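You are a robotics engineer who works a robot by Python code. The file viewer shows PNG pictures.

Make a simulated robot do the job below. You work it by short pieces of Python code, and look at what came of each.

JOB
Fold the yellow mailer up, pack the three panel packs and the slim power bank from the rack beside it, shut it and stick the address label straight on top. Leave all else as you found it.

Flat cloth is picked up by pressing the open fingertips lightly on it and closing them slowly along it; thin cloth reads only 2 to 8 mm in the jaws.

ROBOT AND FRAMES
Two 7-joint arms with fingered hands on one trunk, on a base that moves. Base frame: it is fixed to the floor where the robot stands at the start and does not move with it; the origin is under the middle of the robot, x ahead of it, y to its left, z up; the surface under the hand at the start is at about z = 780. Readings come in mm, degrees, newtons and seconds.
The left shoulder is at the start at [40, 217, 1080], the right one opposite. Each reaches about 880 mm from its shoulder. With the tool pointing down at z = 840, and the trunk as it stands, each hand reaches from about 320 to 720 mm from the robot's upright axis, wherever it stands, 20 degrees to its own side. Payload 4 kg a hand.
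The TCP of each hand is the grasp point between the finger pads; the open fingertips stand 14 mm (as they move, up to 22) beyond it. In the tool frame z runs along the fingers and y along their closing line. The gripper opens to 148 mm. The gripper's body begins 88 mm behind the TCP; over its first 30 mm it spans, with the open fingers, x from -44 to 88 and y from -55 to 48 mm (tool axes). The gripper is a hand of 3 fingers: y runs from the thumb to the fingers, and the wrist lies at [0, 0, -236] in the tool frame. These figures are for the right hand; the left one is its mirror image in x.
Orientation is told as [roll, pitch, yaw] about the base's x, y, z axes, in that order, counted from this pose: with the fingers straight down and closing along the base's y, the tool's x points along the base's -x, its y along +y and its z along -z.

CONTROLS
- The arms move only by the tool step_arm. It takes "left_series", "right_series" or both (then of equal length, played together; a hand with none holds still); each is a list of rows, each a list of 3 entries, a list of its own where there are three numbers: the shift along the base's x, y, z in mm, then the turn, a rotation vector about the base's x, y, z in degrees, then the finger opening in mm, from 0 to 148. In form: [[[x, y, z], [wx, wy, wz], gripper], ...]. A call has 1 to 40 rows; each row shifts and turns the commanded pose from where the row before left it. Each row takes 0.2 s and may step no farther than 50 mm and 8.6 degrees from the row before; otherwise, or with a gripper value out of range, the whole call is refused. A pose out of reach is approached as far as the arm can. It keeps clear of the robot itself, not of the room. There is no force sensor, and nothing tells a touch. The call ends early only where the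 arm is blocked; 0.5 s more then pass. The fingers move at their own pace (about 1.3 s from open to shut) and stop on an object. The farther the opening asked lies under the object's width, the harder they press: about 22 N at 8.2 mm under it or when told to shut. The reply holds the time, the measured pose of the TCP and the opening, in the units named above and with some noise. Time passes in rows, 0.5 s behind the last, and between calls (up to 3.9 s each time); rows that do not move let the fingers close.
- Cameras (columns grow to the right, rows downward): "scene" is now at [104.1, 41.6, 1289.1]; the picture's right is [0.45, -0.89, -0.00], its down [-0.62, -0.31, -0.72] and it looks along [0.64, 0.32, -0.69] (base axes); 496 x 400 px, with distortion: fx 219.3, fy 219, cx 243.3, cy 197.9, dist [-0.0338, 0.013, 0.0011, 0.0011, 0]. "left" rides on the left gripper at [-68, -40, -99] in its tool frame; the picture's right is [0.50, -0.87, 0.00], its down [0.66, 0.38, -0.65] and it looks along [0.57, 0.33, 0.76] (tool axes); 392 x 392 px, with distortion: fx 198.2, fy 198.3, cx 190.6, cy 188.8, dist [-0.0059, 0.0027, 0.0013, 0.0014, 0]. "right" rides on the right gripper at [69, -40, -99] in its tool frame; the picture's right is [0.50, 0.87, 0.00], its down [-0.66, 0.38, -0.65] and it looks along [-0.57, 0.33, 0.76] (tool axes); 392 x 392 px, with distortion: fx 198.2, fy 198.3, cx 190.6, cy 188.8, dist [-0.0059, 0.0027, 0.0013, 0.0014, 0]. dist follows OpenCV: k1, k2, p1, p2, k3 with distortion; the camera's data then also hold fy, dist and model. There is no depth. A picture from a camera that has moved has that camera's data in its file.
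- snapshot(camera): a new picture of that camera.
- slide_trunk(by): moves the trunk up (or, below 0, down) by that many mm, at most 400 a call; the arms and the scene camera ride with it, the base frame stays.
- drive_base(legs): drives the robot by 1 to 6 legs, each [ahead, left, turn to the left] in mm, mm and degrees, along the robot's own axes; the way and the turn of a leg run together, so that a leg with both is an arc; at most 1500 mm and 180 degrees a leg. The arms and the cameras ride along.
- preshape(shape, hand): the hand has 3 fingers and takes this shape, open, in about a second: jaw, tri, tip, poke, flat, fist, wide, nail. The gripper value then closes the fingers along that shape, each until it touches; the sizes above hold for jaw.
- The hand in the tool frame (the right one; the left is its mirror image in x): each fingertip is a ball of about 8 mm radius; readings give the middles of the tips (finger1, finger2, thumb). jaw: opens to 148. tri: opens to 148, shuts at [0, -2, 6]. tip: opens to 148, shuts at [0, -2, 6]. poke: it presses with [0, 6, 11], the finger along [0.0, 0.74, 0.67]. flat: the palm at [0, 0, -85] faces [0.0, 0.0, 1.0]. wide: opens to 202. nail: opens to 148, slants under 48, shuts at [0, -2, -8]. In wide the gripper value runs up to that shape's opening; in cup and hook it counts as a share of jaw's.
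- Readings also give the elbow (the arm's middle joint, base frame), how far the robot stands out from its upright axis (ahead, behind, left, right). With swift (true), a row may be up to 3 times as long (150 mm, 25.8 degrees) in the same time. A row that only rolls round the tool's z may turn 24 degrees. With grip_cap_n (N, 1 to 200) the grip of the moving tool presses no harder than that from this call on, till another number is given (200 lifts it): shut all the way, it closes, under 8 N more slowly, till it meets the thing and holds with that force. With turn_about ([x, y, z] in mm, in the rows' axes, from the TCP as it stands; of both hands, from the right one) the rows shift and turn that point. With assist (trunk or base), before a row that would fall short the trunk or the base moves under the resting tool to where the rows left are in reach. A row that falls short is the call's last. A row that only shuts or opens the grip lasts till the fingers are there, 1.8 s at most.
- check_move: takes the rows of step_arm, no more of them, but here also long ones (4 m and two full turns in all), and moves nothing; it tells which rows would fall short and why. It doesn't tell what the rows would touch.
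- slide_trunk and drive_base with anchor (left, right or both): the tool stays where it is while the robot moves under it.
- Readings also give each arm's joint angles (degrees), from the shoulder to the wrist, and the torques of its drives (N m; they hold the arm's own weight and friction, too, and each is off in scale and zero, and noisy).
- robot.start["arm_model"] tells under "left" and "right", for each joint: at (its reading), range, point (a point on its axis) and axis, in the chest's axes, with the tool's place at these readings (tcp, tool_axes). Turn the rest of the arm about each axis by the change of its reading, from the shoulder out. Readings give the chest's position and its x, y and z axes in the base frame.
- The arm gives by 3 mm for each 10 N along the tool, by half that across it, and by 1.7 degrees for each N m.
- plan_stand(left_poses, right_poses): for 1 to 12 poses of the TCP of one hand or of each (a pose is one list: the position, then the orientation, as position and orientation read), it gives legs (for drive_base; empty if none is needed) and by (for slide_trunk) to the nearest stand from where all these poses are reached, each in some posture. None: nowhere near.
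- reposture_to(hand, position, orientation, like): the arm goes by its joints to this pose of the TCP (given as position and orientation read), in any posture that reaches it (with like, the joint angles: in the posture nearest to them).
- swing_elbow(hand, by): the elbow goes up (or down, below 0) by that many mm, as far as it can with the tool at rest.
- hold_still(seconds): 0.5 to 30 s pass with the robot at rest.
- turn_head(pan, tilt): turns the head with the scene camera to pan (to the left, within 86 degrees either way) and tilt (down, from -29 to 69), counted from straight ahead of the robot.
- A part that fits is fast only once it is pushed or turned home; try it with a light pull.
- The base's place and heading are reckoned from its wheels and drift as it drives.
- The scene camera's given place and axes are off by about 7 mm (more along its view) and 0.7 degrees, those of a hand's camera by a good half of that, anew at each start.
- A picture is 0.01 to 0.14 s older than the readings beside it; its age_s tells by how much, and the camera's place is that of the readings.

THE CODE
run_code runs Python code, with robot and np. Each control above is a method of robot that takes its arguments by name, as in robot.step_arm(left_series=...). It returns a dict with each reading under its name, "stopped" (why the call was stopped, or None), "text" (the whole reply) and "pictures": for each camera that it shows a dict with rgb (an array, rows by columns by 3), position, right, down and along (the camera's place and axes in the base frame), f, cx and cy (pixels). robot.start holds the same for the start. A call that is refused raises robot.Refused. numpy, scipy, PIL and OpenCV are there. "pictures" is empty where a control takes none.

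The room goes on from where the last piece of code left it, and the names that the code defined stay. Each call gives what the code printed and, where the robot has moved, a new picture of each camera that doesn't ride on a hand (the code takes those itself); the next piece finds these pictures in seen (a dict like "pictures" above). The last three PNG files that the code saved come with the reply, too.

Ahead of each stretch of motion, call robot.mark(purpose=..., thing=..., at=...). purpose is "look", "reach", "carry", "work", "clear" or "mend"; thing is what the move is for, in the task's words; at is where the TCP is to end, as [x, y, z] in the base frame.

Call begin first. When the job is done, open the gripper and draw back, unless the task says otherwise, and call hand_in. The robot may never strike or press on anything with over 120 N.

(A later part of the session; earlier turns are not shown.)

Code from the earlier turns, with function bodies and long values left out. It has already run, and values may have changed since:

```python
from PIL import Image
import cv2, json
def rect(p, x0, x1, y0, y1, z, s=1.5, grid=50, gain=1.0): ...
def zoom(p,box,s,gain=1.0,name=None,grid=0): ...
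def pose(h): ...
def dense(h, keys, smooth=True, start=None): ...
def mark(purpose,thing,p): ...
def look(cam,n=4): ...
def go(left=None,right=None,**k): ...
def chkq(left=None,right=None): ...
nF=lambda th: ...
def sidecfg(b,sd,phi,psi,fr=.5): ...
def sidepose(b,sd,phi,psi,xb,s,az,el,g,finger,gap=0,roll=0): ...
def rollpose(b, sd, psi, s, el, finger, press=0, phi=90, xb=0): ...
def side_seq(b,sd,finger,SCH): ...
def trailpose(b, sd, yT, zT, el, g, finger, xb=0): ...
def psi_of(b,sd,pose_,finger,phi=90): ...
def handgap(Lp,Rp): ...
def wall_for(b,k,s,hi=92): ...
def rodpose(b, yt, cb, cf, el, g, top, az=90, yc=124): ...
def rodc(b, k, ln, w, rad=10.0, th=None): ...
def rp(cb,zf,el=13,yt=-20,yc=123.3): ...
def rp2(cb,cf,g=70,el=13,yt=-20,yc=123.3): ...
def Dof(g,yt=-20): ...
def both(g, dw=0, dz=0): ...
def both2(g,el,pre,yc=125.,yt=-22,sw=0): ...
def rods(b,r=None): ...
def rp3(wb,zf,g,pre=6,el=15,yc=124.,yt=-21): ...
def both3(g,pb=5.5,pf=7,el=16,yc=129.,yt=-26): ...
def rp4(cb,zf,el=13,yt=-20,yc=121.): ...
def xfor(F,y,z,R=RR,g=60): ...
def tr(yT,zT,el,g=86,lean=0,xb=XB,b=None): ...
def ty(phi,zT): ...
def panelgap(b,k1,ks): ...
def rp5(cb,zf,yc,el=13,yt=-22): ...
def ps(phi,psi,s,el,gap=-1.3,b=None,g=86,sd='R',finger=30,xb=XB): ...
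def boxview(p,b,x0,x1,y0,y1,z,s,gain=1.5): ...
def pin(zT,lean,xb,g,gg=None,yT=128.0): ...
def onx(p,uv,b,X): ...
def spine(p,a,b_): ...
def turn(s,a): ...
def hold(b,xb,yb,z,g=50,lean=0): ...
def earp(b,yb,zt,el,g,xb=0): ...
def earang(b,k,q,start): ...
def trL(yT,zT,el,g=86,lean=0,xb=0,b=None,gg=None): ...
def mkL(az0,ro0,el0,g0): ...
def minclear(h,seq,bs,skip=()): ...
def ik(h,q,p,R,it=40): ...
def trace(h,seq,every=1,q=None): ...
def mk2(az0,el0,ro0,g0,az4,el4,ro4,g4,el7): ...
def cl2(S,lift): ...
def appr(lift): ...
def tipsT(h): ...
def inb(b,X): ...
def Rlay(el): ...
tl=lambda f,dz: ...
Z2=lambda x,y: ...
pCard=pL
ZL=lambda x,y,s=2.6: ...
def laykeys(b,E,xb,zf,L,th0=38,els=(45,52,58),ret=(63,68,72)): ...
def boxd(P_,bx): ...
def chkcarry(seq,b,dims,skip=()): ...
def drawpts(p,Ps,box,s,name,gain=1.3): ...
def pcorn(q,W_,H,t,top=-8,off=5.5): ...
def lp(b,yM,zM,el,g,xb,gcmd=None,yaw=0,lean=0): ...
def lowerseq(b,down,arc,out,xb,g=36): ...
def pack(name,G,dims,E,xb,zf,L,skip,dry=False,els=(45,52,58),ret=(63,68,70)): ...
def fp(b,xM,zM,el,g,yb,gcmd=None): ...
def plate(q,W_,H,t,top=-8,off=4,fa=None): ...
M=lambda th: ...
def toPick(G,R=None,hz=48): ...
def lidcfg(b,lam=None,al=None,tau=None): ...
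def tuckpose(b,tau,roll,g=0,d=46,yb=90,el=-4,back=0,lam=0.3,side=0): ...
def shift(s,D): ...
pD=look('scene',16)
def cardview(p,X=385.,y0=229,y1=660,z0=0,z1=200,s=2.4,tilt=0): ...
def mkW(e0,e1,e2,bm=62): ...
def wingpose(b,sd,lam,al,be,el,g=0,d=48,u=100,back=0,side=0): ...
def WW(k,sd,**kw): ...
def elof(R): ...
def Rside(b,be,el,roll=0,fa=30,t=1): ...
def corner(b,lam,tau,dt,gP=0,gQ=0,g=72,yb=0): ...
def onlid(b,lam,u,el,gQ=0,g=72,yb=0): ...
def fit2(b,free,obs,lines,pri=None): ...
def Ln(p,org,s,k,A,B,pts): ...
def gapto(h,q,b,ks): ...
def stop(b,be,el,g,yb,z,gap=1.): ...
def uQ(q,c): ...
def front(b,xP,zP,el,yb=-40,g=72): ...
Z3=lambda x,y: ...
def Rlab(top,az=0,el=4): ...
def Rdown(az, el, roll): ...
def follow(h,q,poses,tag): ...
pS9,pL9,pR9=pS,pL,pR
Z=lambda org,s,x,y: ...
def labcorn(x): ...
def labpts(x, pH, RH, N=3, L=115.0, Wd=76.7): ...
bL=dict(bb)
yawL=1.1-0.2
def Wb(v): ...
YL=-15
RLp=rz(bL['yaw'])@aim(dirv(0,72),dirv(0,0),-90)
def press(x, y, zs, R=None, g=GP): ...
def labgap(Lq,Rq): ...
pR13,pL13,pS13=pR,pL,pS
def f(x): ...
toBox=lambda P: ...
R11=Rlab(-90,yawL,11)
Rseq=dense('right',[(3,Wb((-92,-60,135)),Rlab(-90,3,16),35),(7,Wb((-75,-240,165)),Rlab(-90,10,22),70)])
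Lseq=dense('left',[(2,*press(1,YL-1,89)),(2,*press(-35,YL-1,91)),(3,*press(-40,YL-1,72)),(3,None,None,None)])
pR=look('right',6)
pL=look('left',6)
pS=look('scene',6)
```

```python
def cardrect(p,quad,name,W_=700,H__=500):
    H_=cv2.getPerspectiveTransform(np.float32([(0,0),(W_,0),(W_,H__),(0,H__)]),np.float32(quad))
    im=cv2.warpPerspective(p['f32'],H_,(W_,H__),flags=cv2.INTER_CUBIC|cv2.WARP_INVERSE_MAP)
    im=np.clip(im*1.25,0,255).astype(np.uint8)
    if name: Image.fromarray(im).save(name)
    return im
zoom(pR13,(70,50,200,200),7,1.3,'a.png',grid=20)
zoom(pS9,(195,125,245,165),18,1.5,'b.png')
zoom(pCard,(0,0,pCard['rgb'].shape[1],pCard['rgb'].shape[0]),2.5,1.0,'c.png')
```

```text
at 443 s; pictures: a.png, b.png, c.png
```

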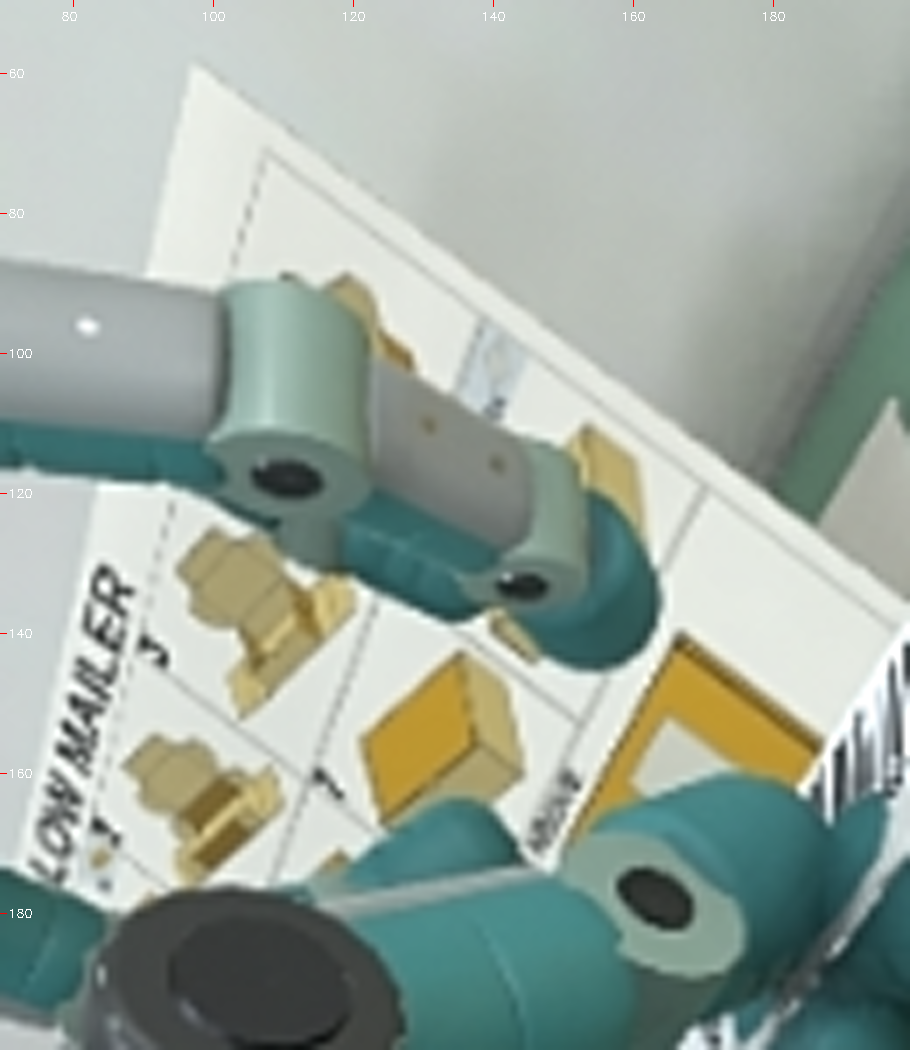

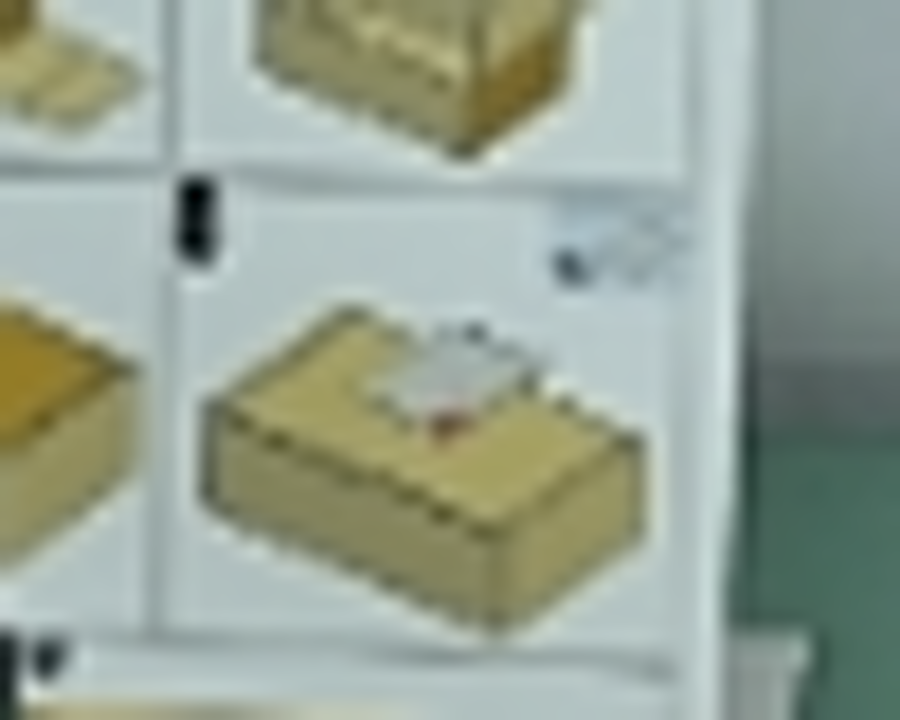

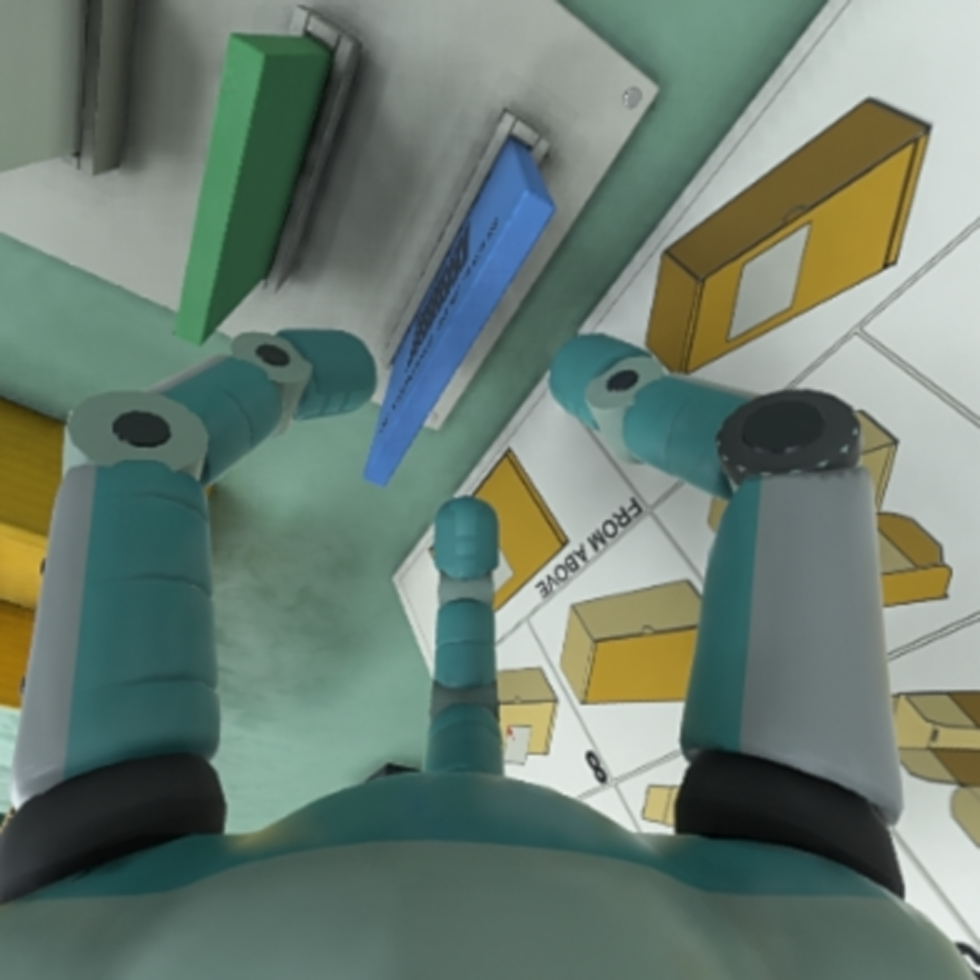

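```python
pe=Wb((-35,150,215))
Lseq=dense('left',[(2,*press(-41,YL-1,100)),(7,pe,RLp,100)])
print(chkq(Lseq,None))
mark('clear','address label',pe)
r=go(Lseq,None)
pR=look('right',6);pL=look('left',6);pS=look('scene',8)
zoom(pL,(0,0,392,392),2.5,.9,'l.png',grid=20)
zoom(pS,(100,80,400,280),3.5,1.3,'s.png',grid=20)
a=boxview(pL,bL,-100,100,-140,140,76,3,1.0);b_=boxview(pS,bL,-100,100,-140,140,76,3,1.3)
Image.fromarray(np.vstack([a,b_])).save('a.png')
```

```text
every row is in reach
t 445.4 stopped: None
left at [112.7 308.4 214.8] err [-0.7 -0.4 -0.2] rot err [-0.1 -0.2 -0.1] gap 98.5 
   tips [[-50.1, 29.0, 6.2], [50.5, 28.7, 6.1], [0.1, -58.2, 6.5]] 
   q [130.8, 28.8, -126.8, 97.7, -92.9, 74.9, 38.2] tau [18.94, -2.37, 6.18, -3.1, -0.35, -0.14, 0.04] elbow [-149.8  506.7  502.2]
right at [ 80.3 -82.4 164.9] err [-0.5 -0.5 -0.1] rot err [ 0.2 -0.  -0.1] gap 70.7 
   tips [[36.4, 21.6, 5.3], [-37.1, 20.9, 6.3], [-0.5, -43.0, 5.3]] 
   q [27.2, 23.9, -7.9, 141.8, 163.3, 113.9, -16.9] tau [9.74, 4.26, 2.19, 3.18, -0.3, -0.56, -0.06] elbow [-231.6 -226.1   14.6]
at 445 s; pictures: scene, l.png, s.png, a.png
```

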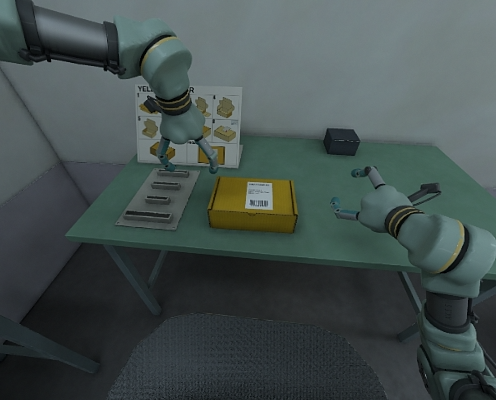

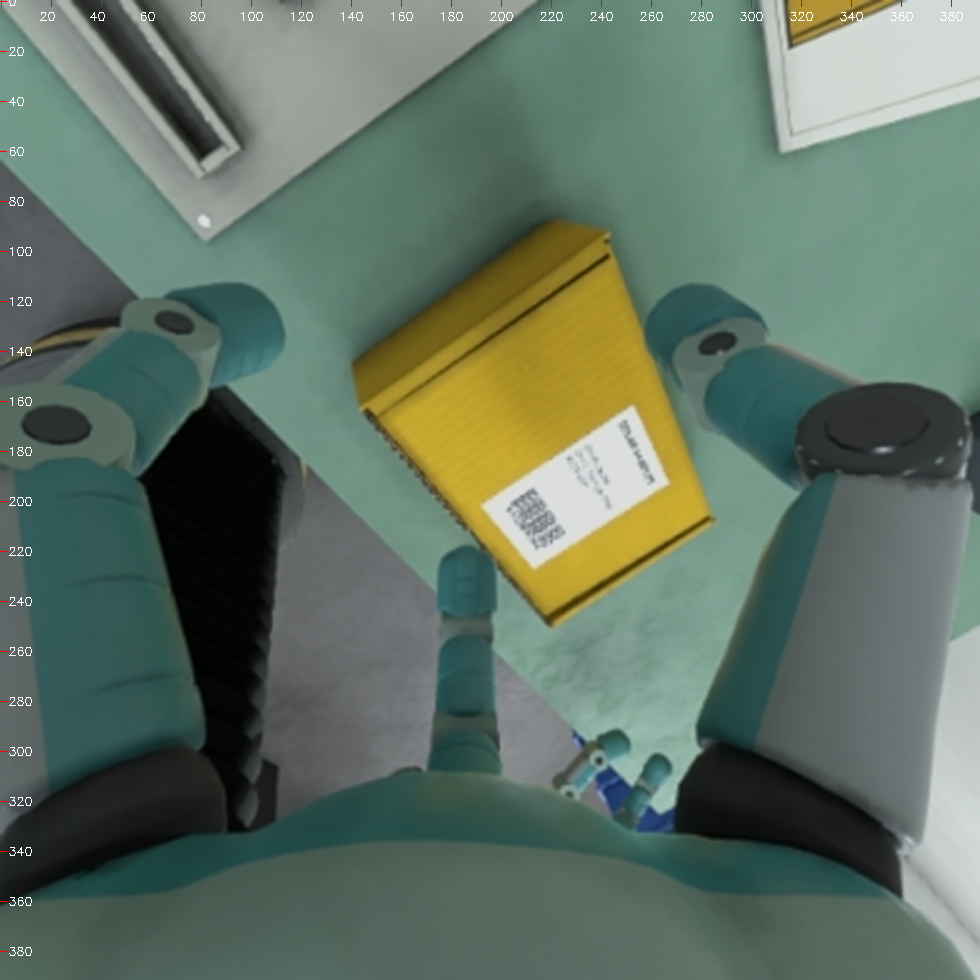

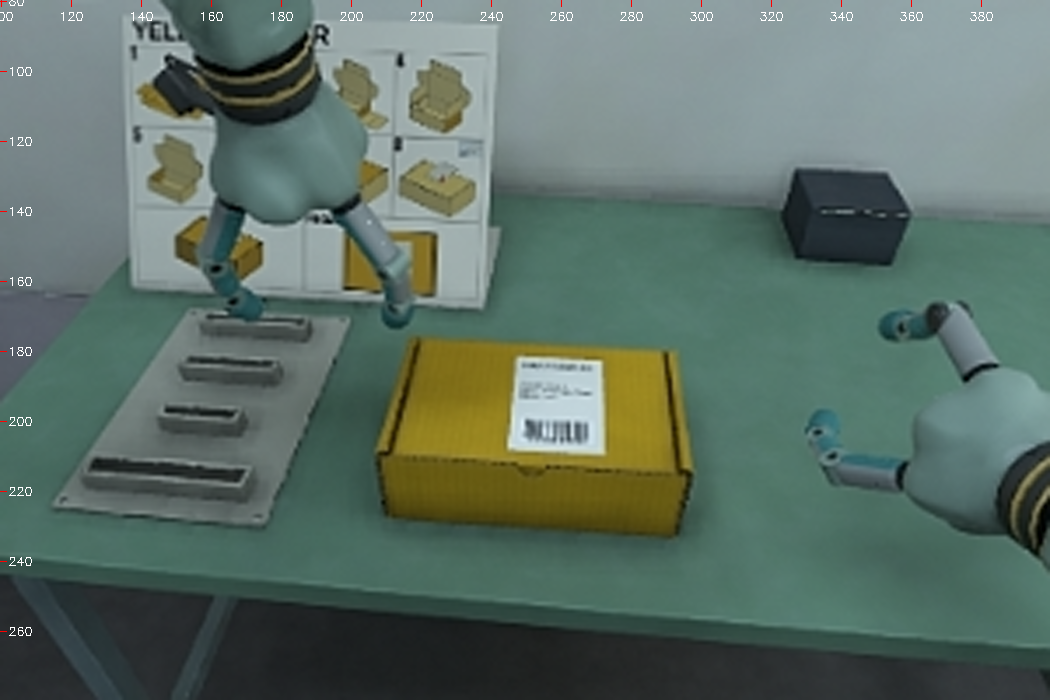

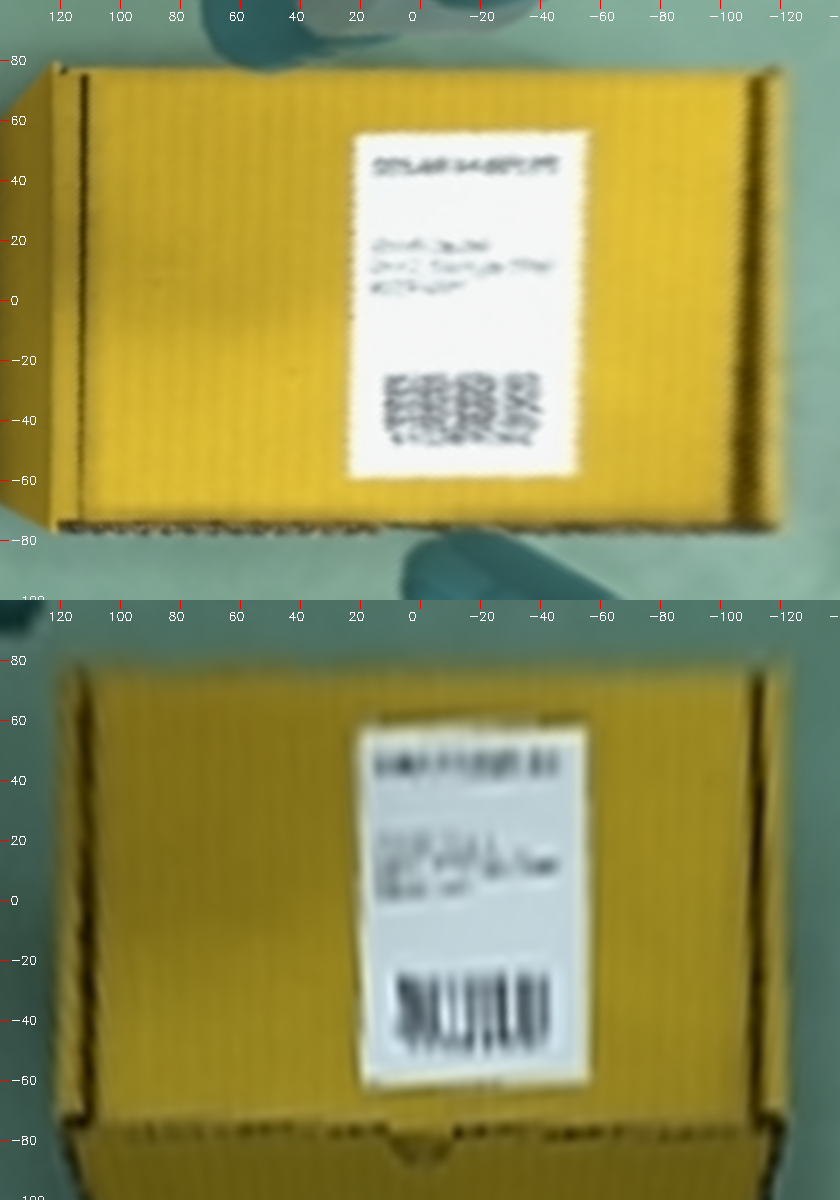

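```python
for nm,p_ in (('left',pL),('scene',pS)):
    im=boxview(p_,bL,-70,70,-70,40,76,5,1.0).astype(int)
    m=(im[...,2]>0.55*np.percentile(im[...,2],85)+15).astype(np.uint8);m[:25]=0;m[:,:40]=0
    cs,_=cv2.findContours(m,cv2.RETR_EXTERNAL,cv2.CHAIN_APPROX_NONE);c=max(cs,key=cv2.contourArea)
    (u,v),(w,h),an=cv2.minAreaRect(c);print(nm,'centre',round(70-v/5,1),round(40-u/5,1),'size',round(w/5,1),round(h/5,1),'angle',round((an+45)%90-45,1))
a=rect(pD,0,700,-320,700,0,0.9,100,1.3);b_=rect(pS,0,700,-320,700,0,0.9,100,1.3)
Image.fromarray(np.vstack([a,b_])).save('a.png')
zoom(pR,(100,140,250,310),5,1.0,'r.png',grid=20)
```

```text
left centre -1.5 -15.6 size 77.6 117.4 angle 1.3
scene centre -1.8 -17.9 size 118.9 75.9 angle -0.3
at 445 s; pictures: a.png, r.png
```

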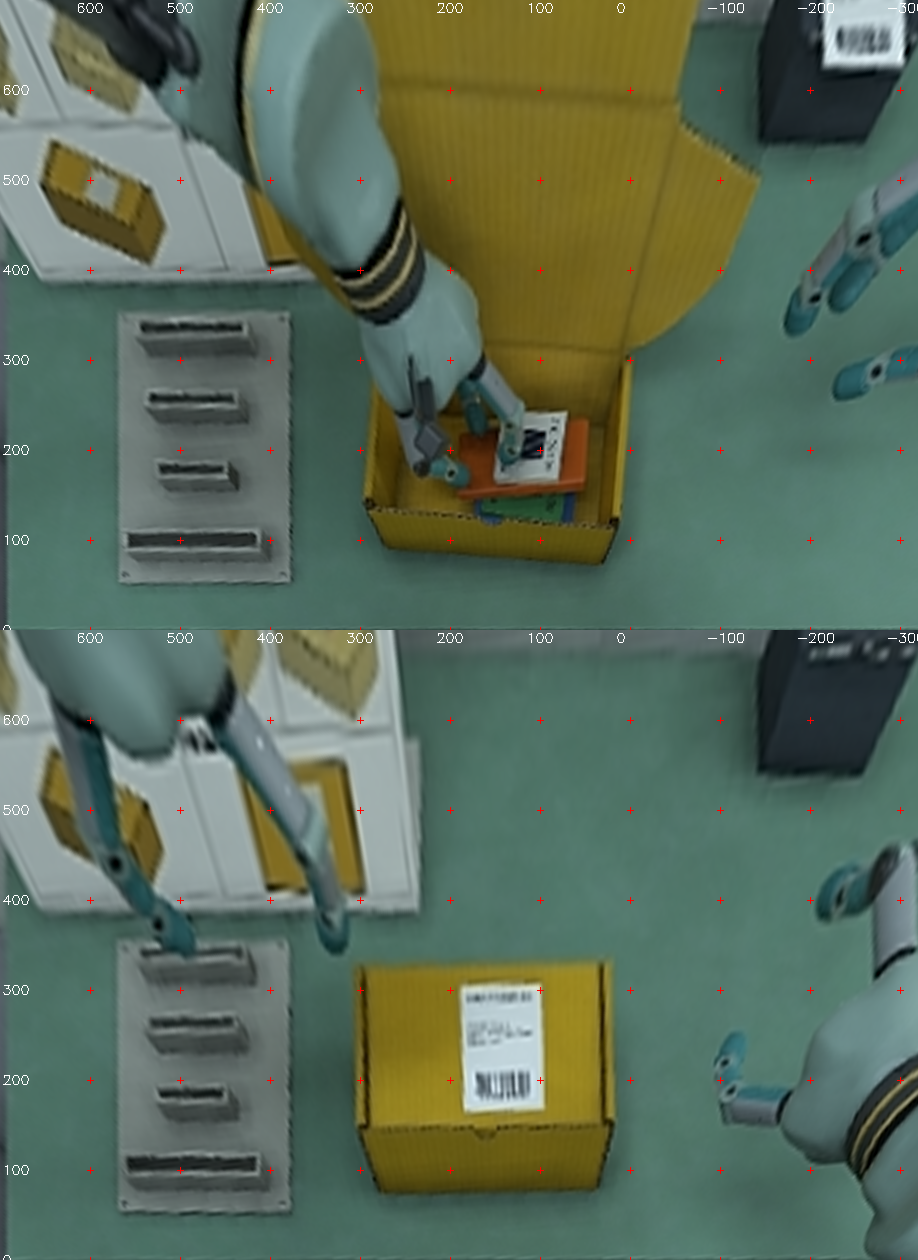

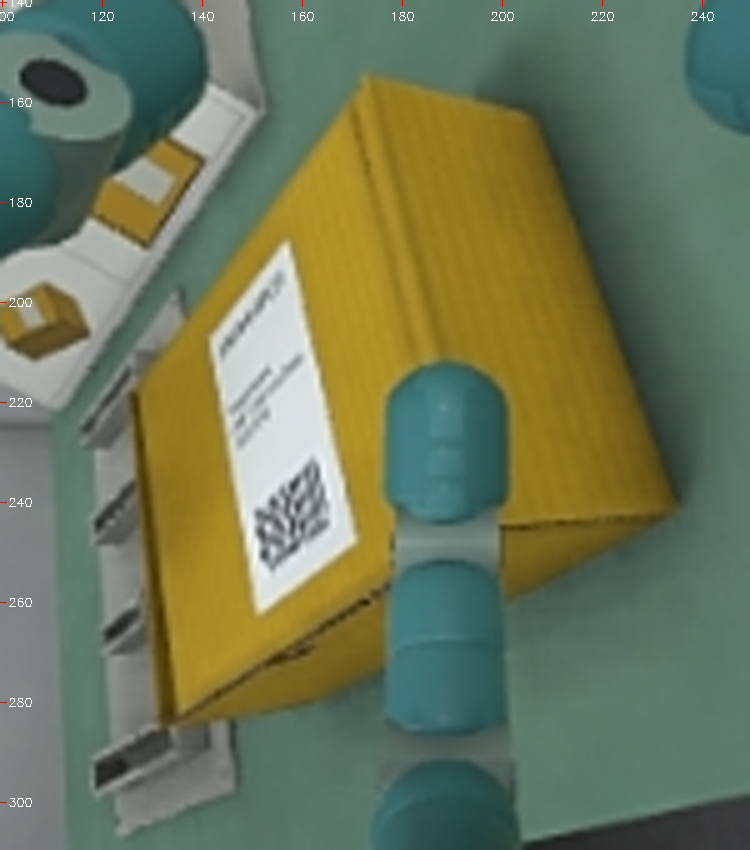

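Request:
hand_in()

```text
Handed in.
```

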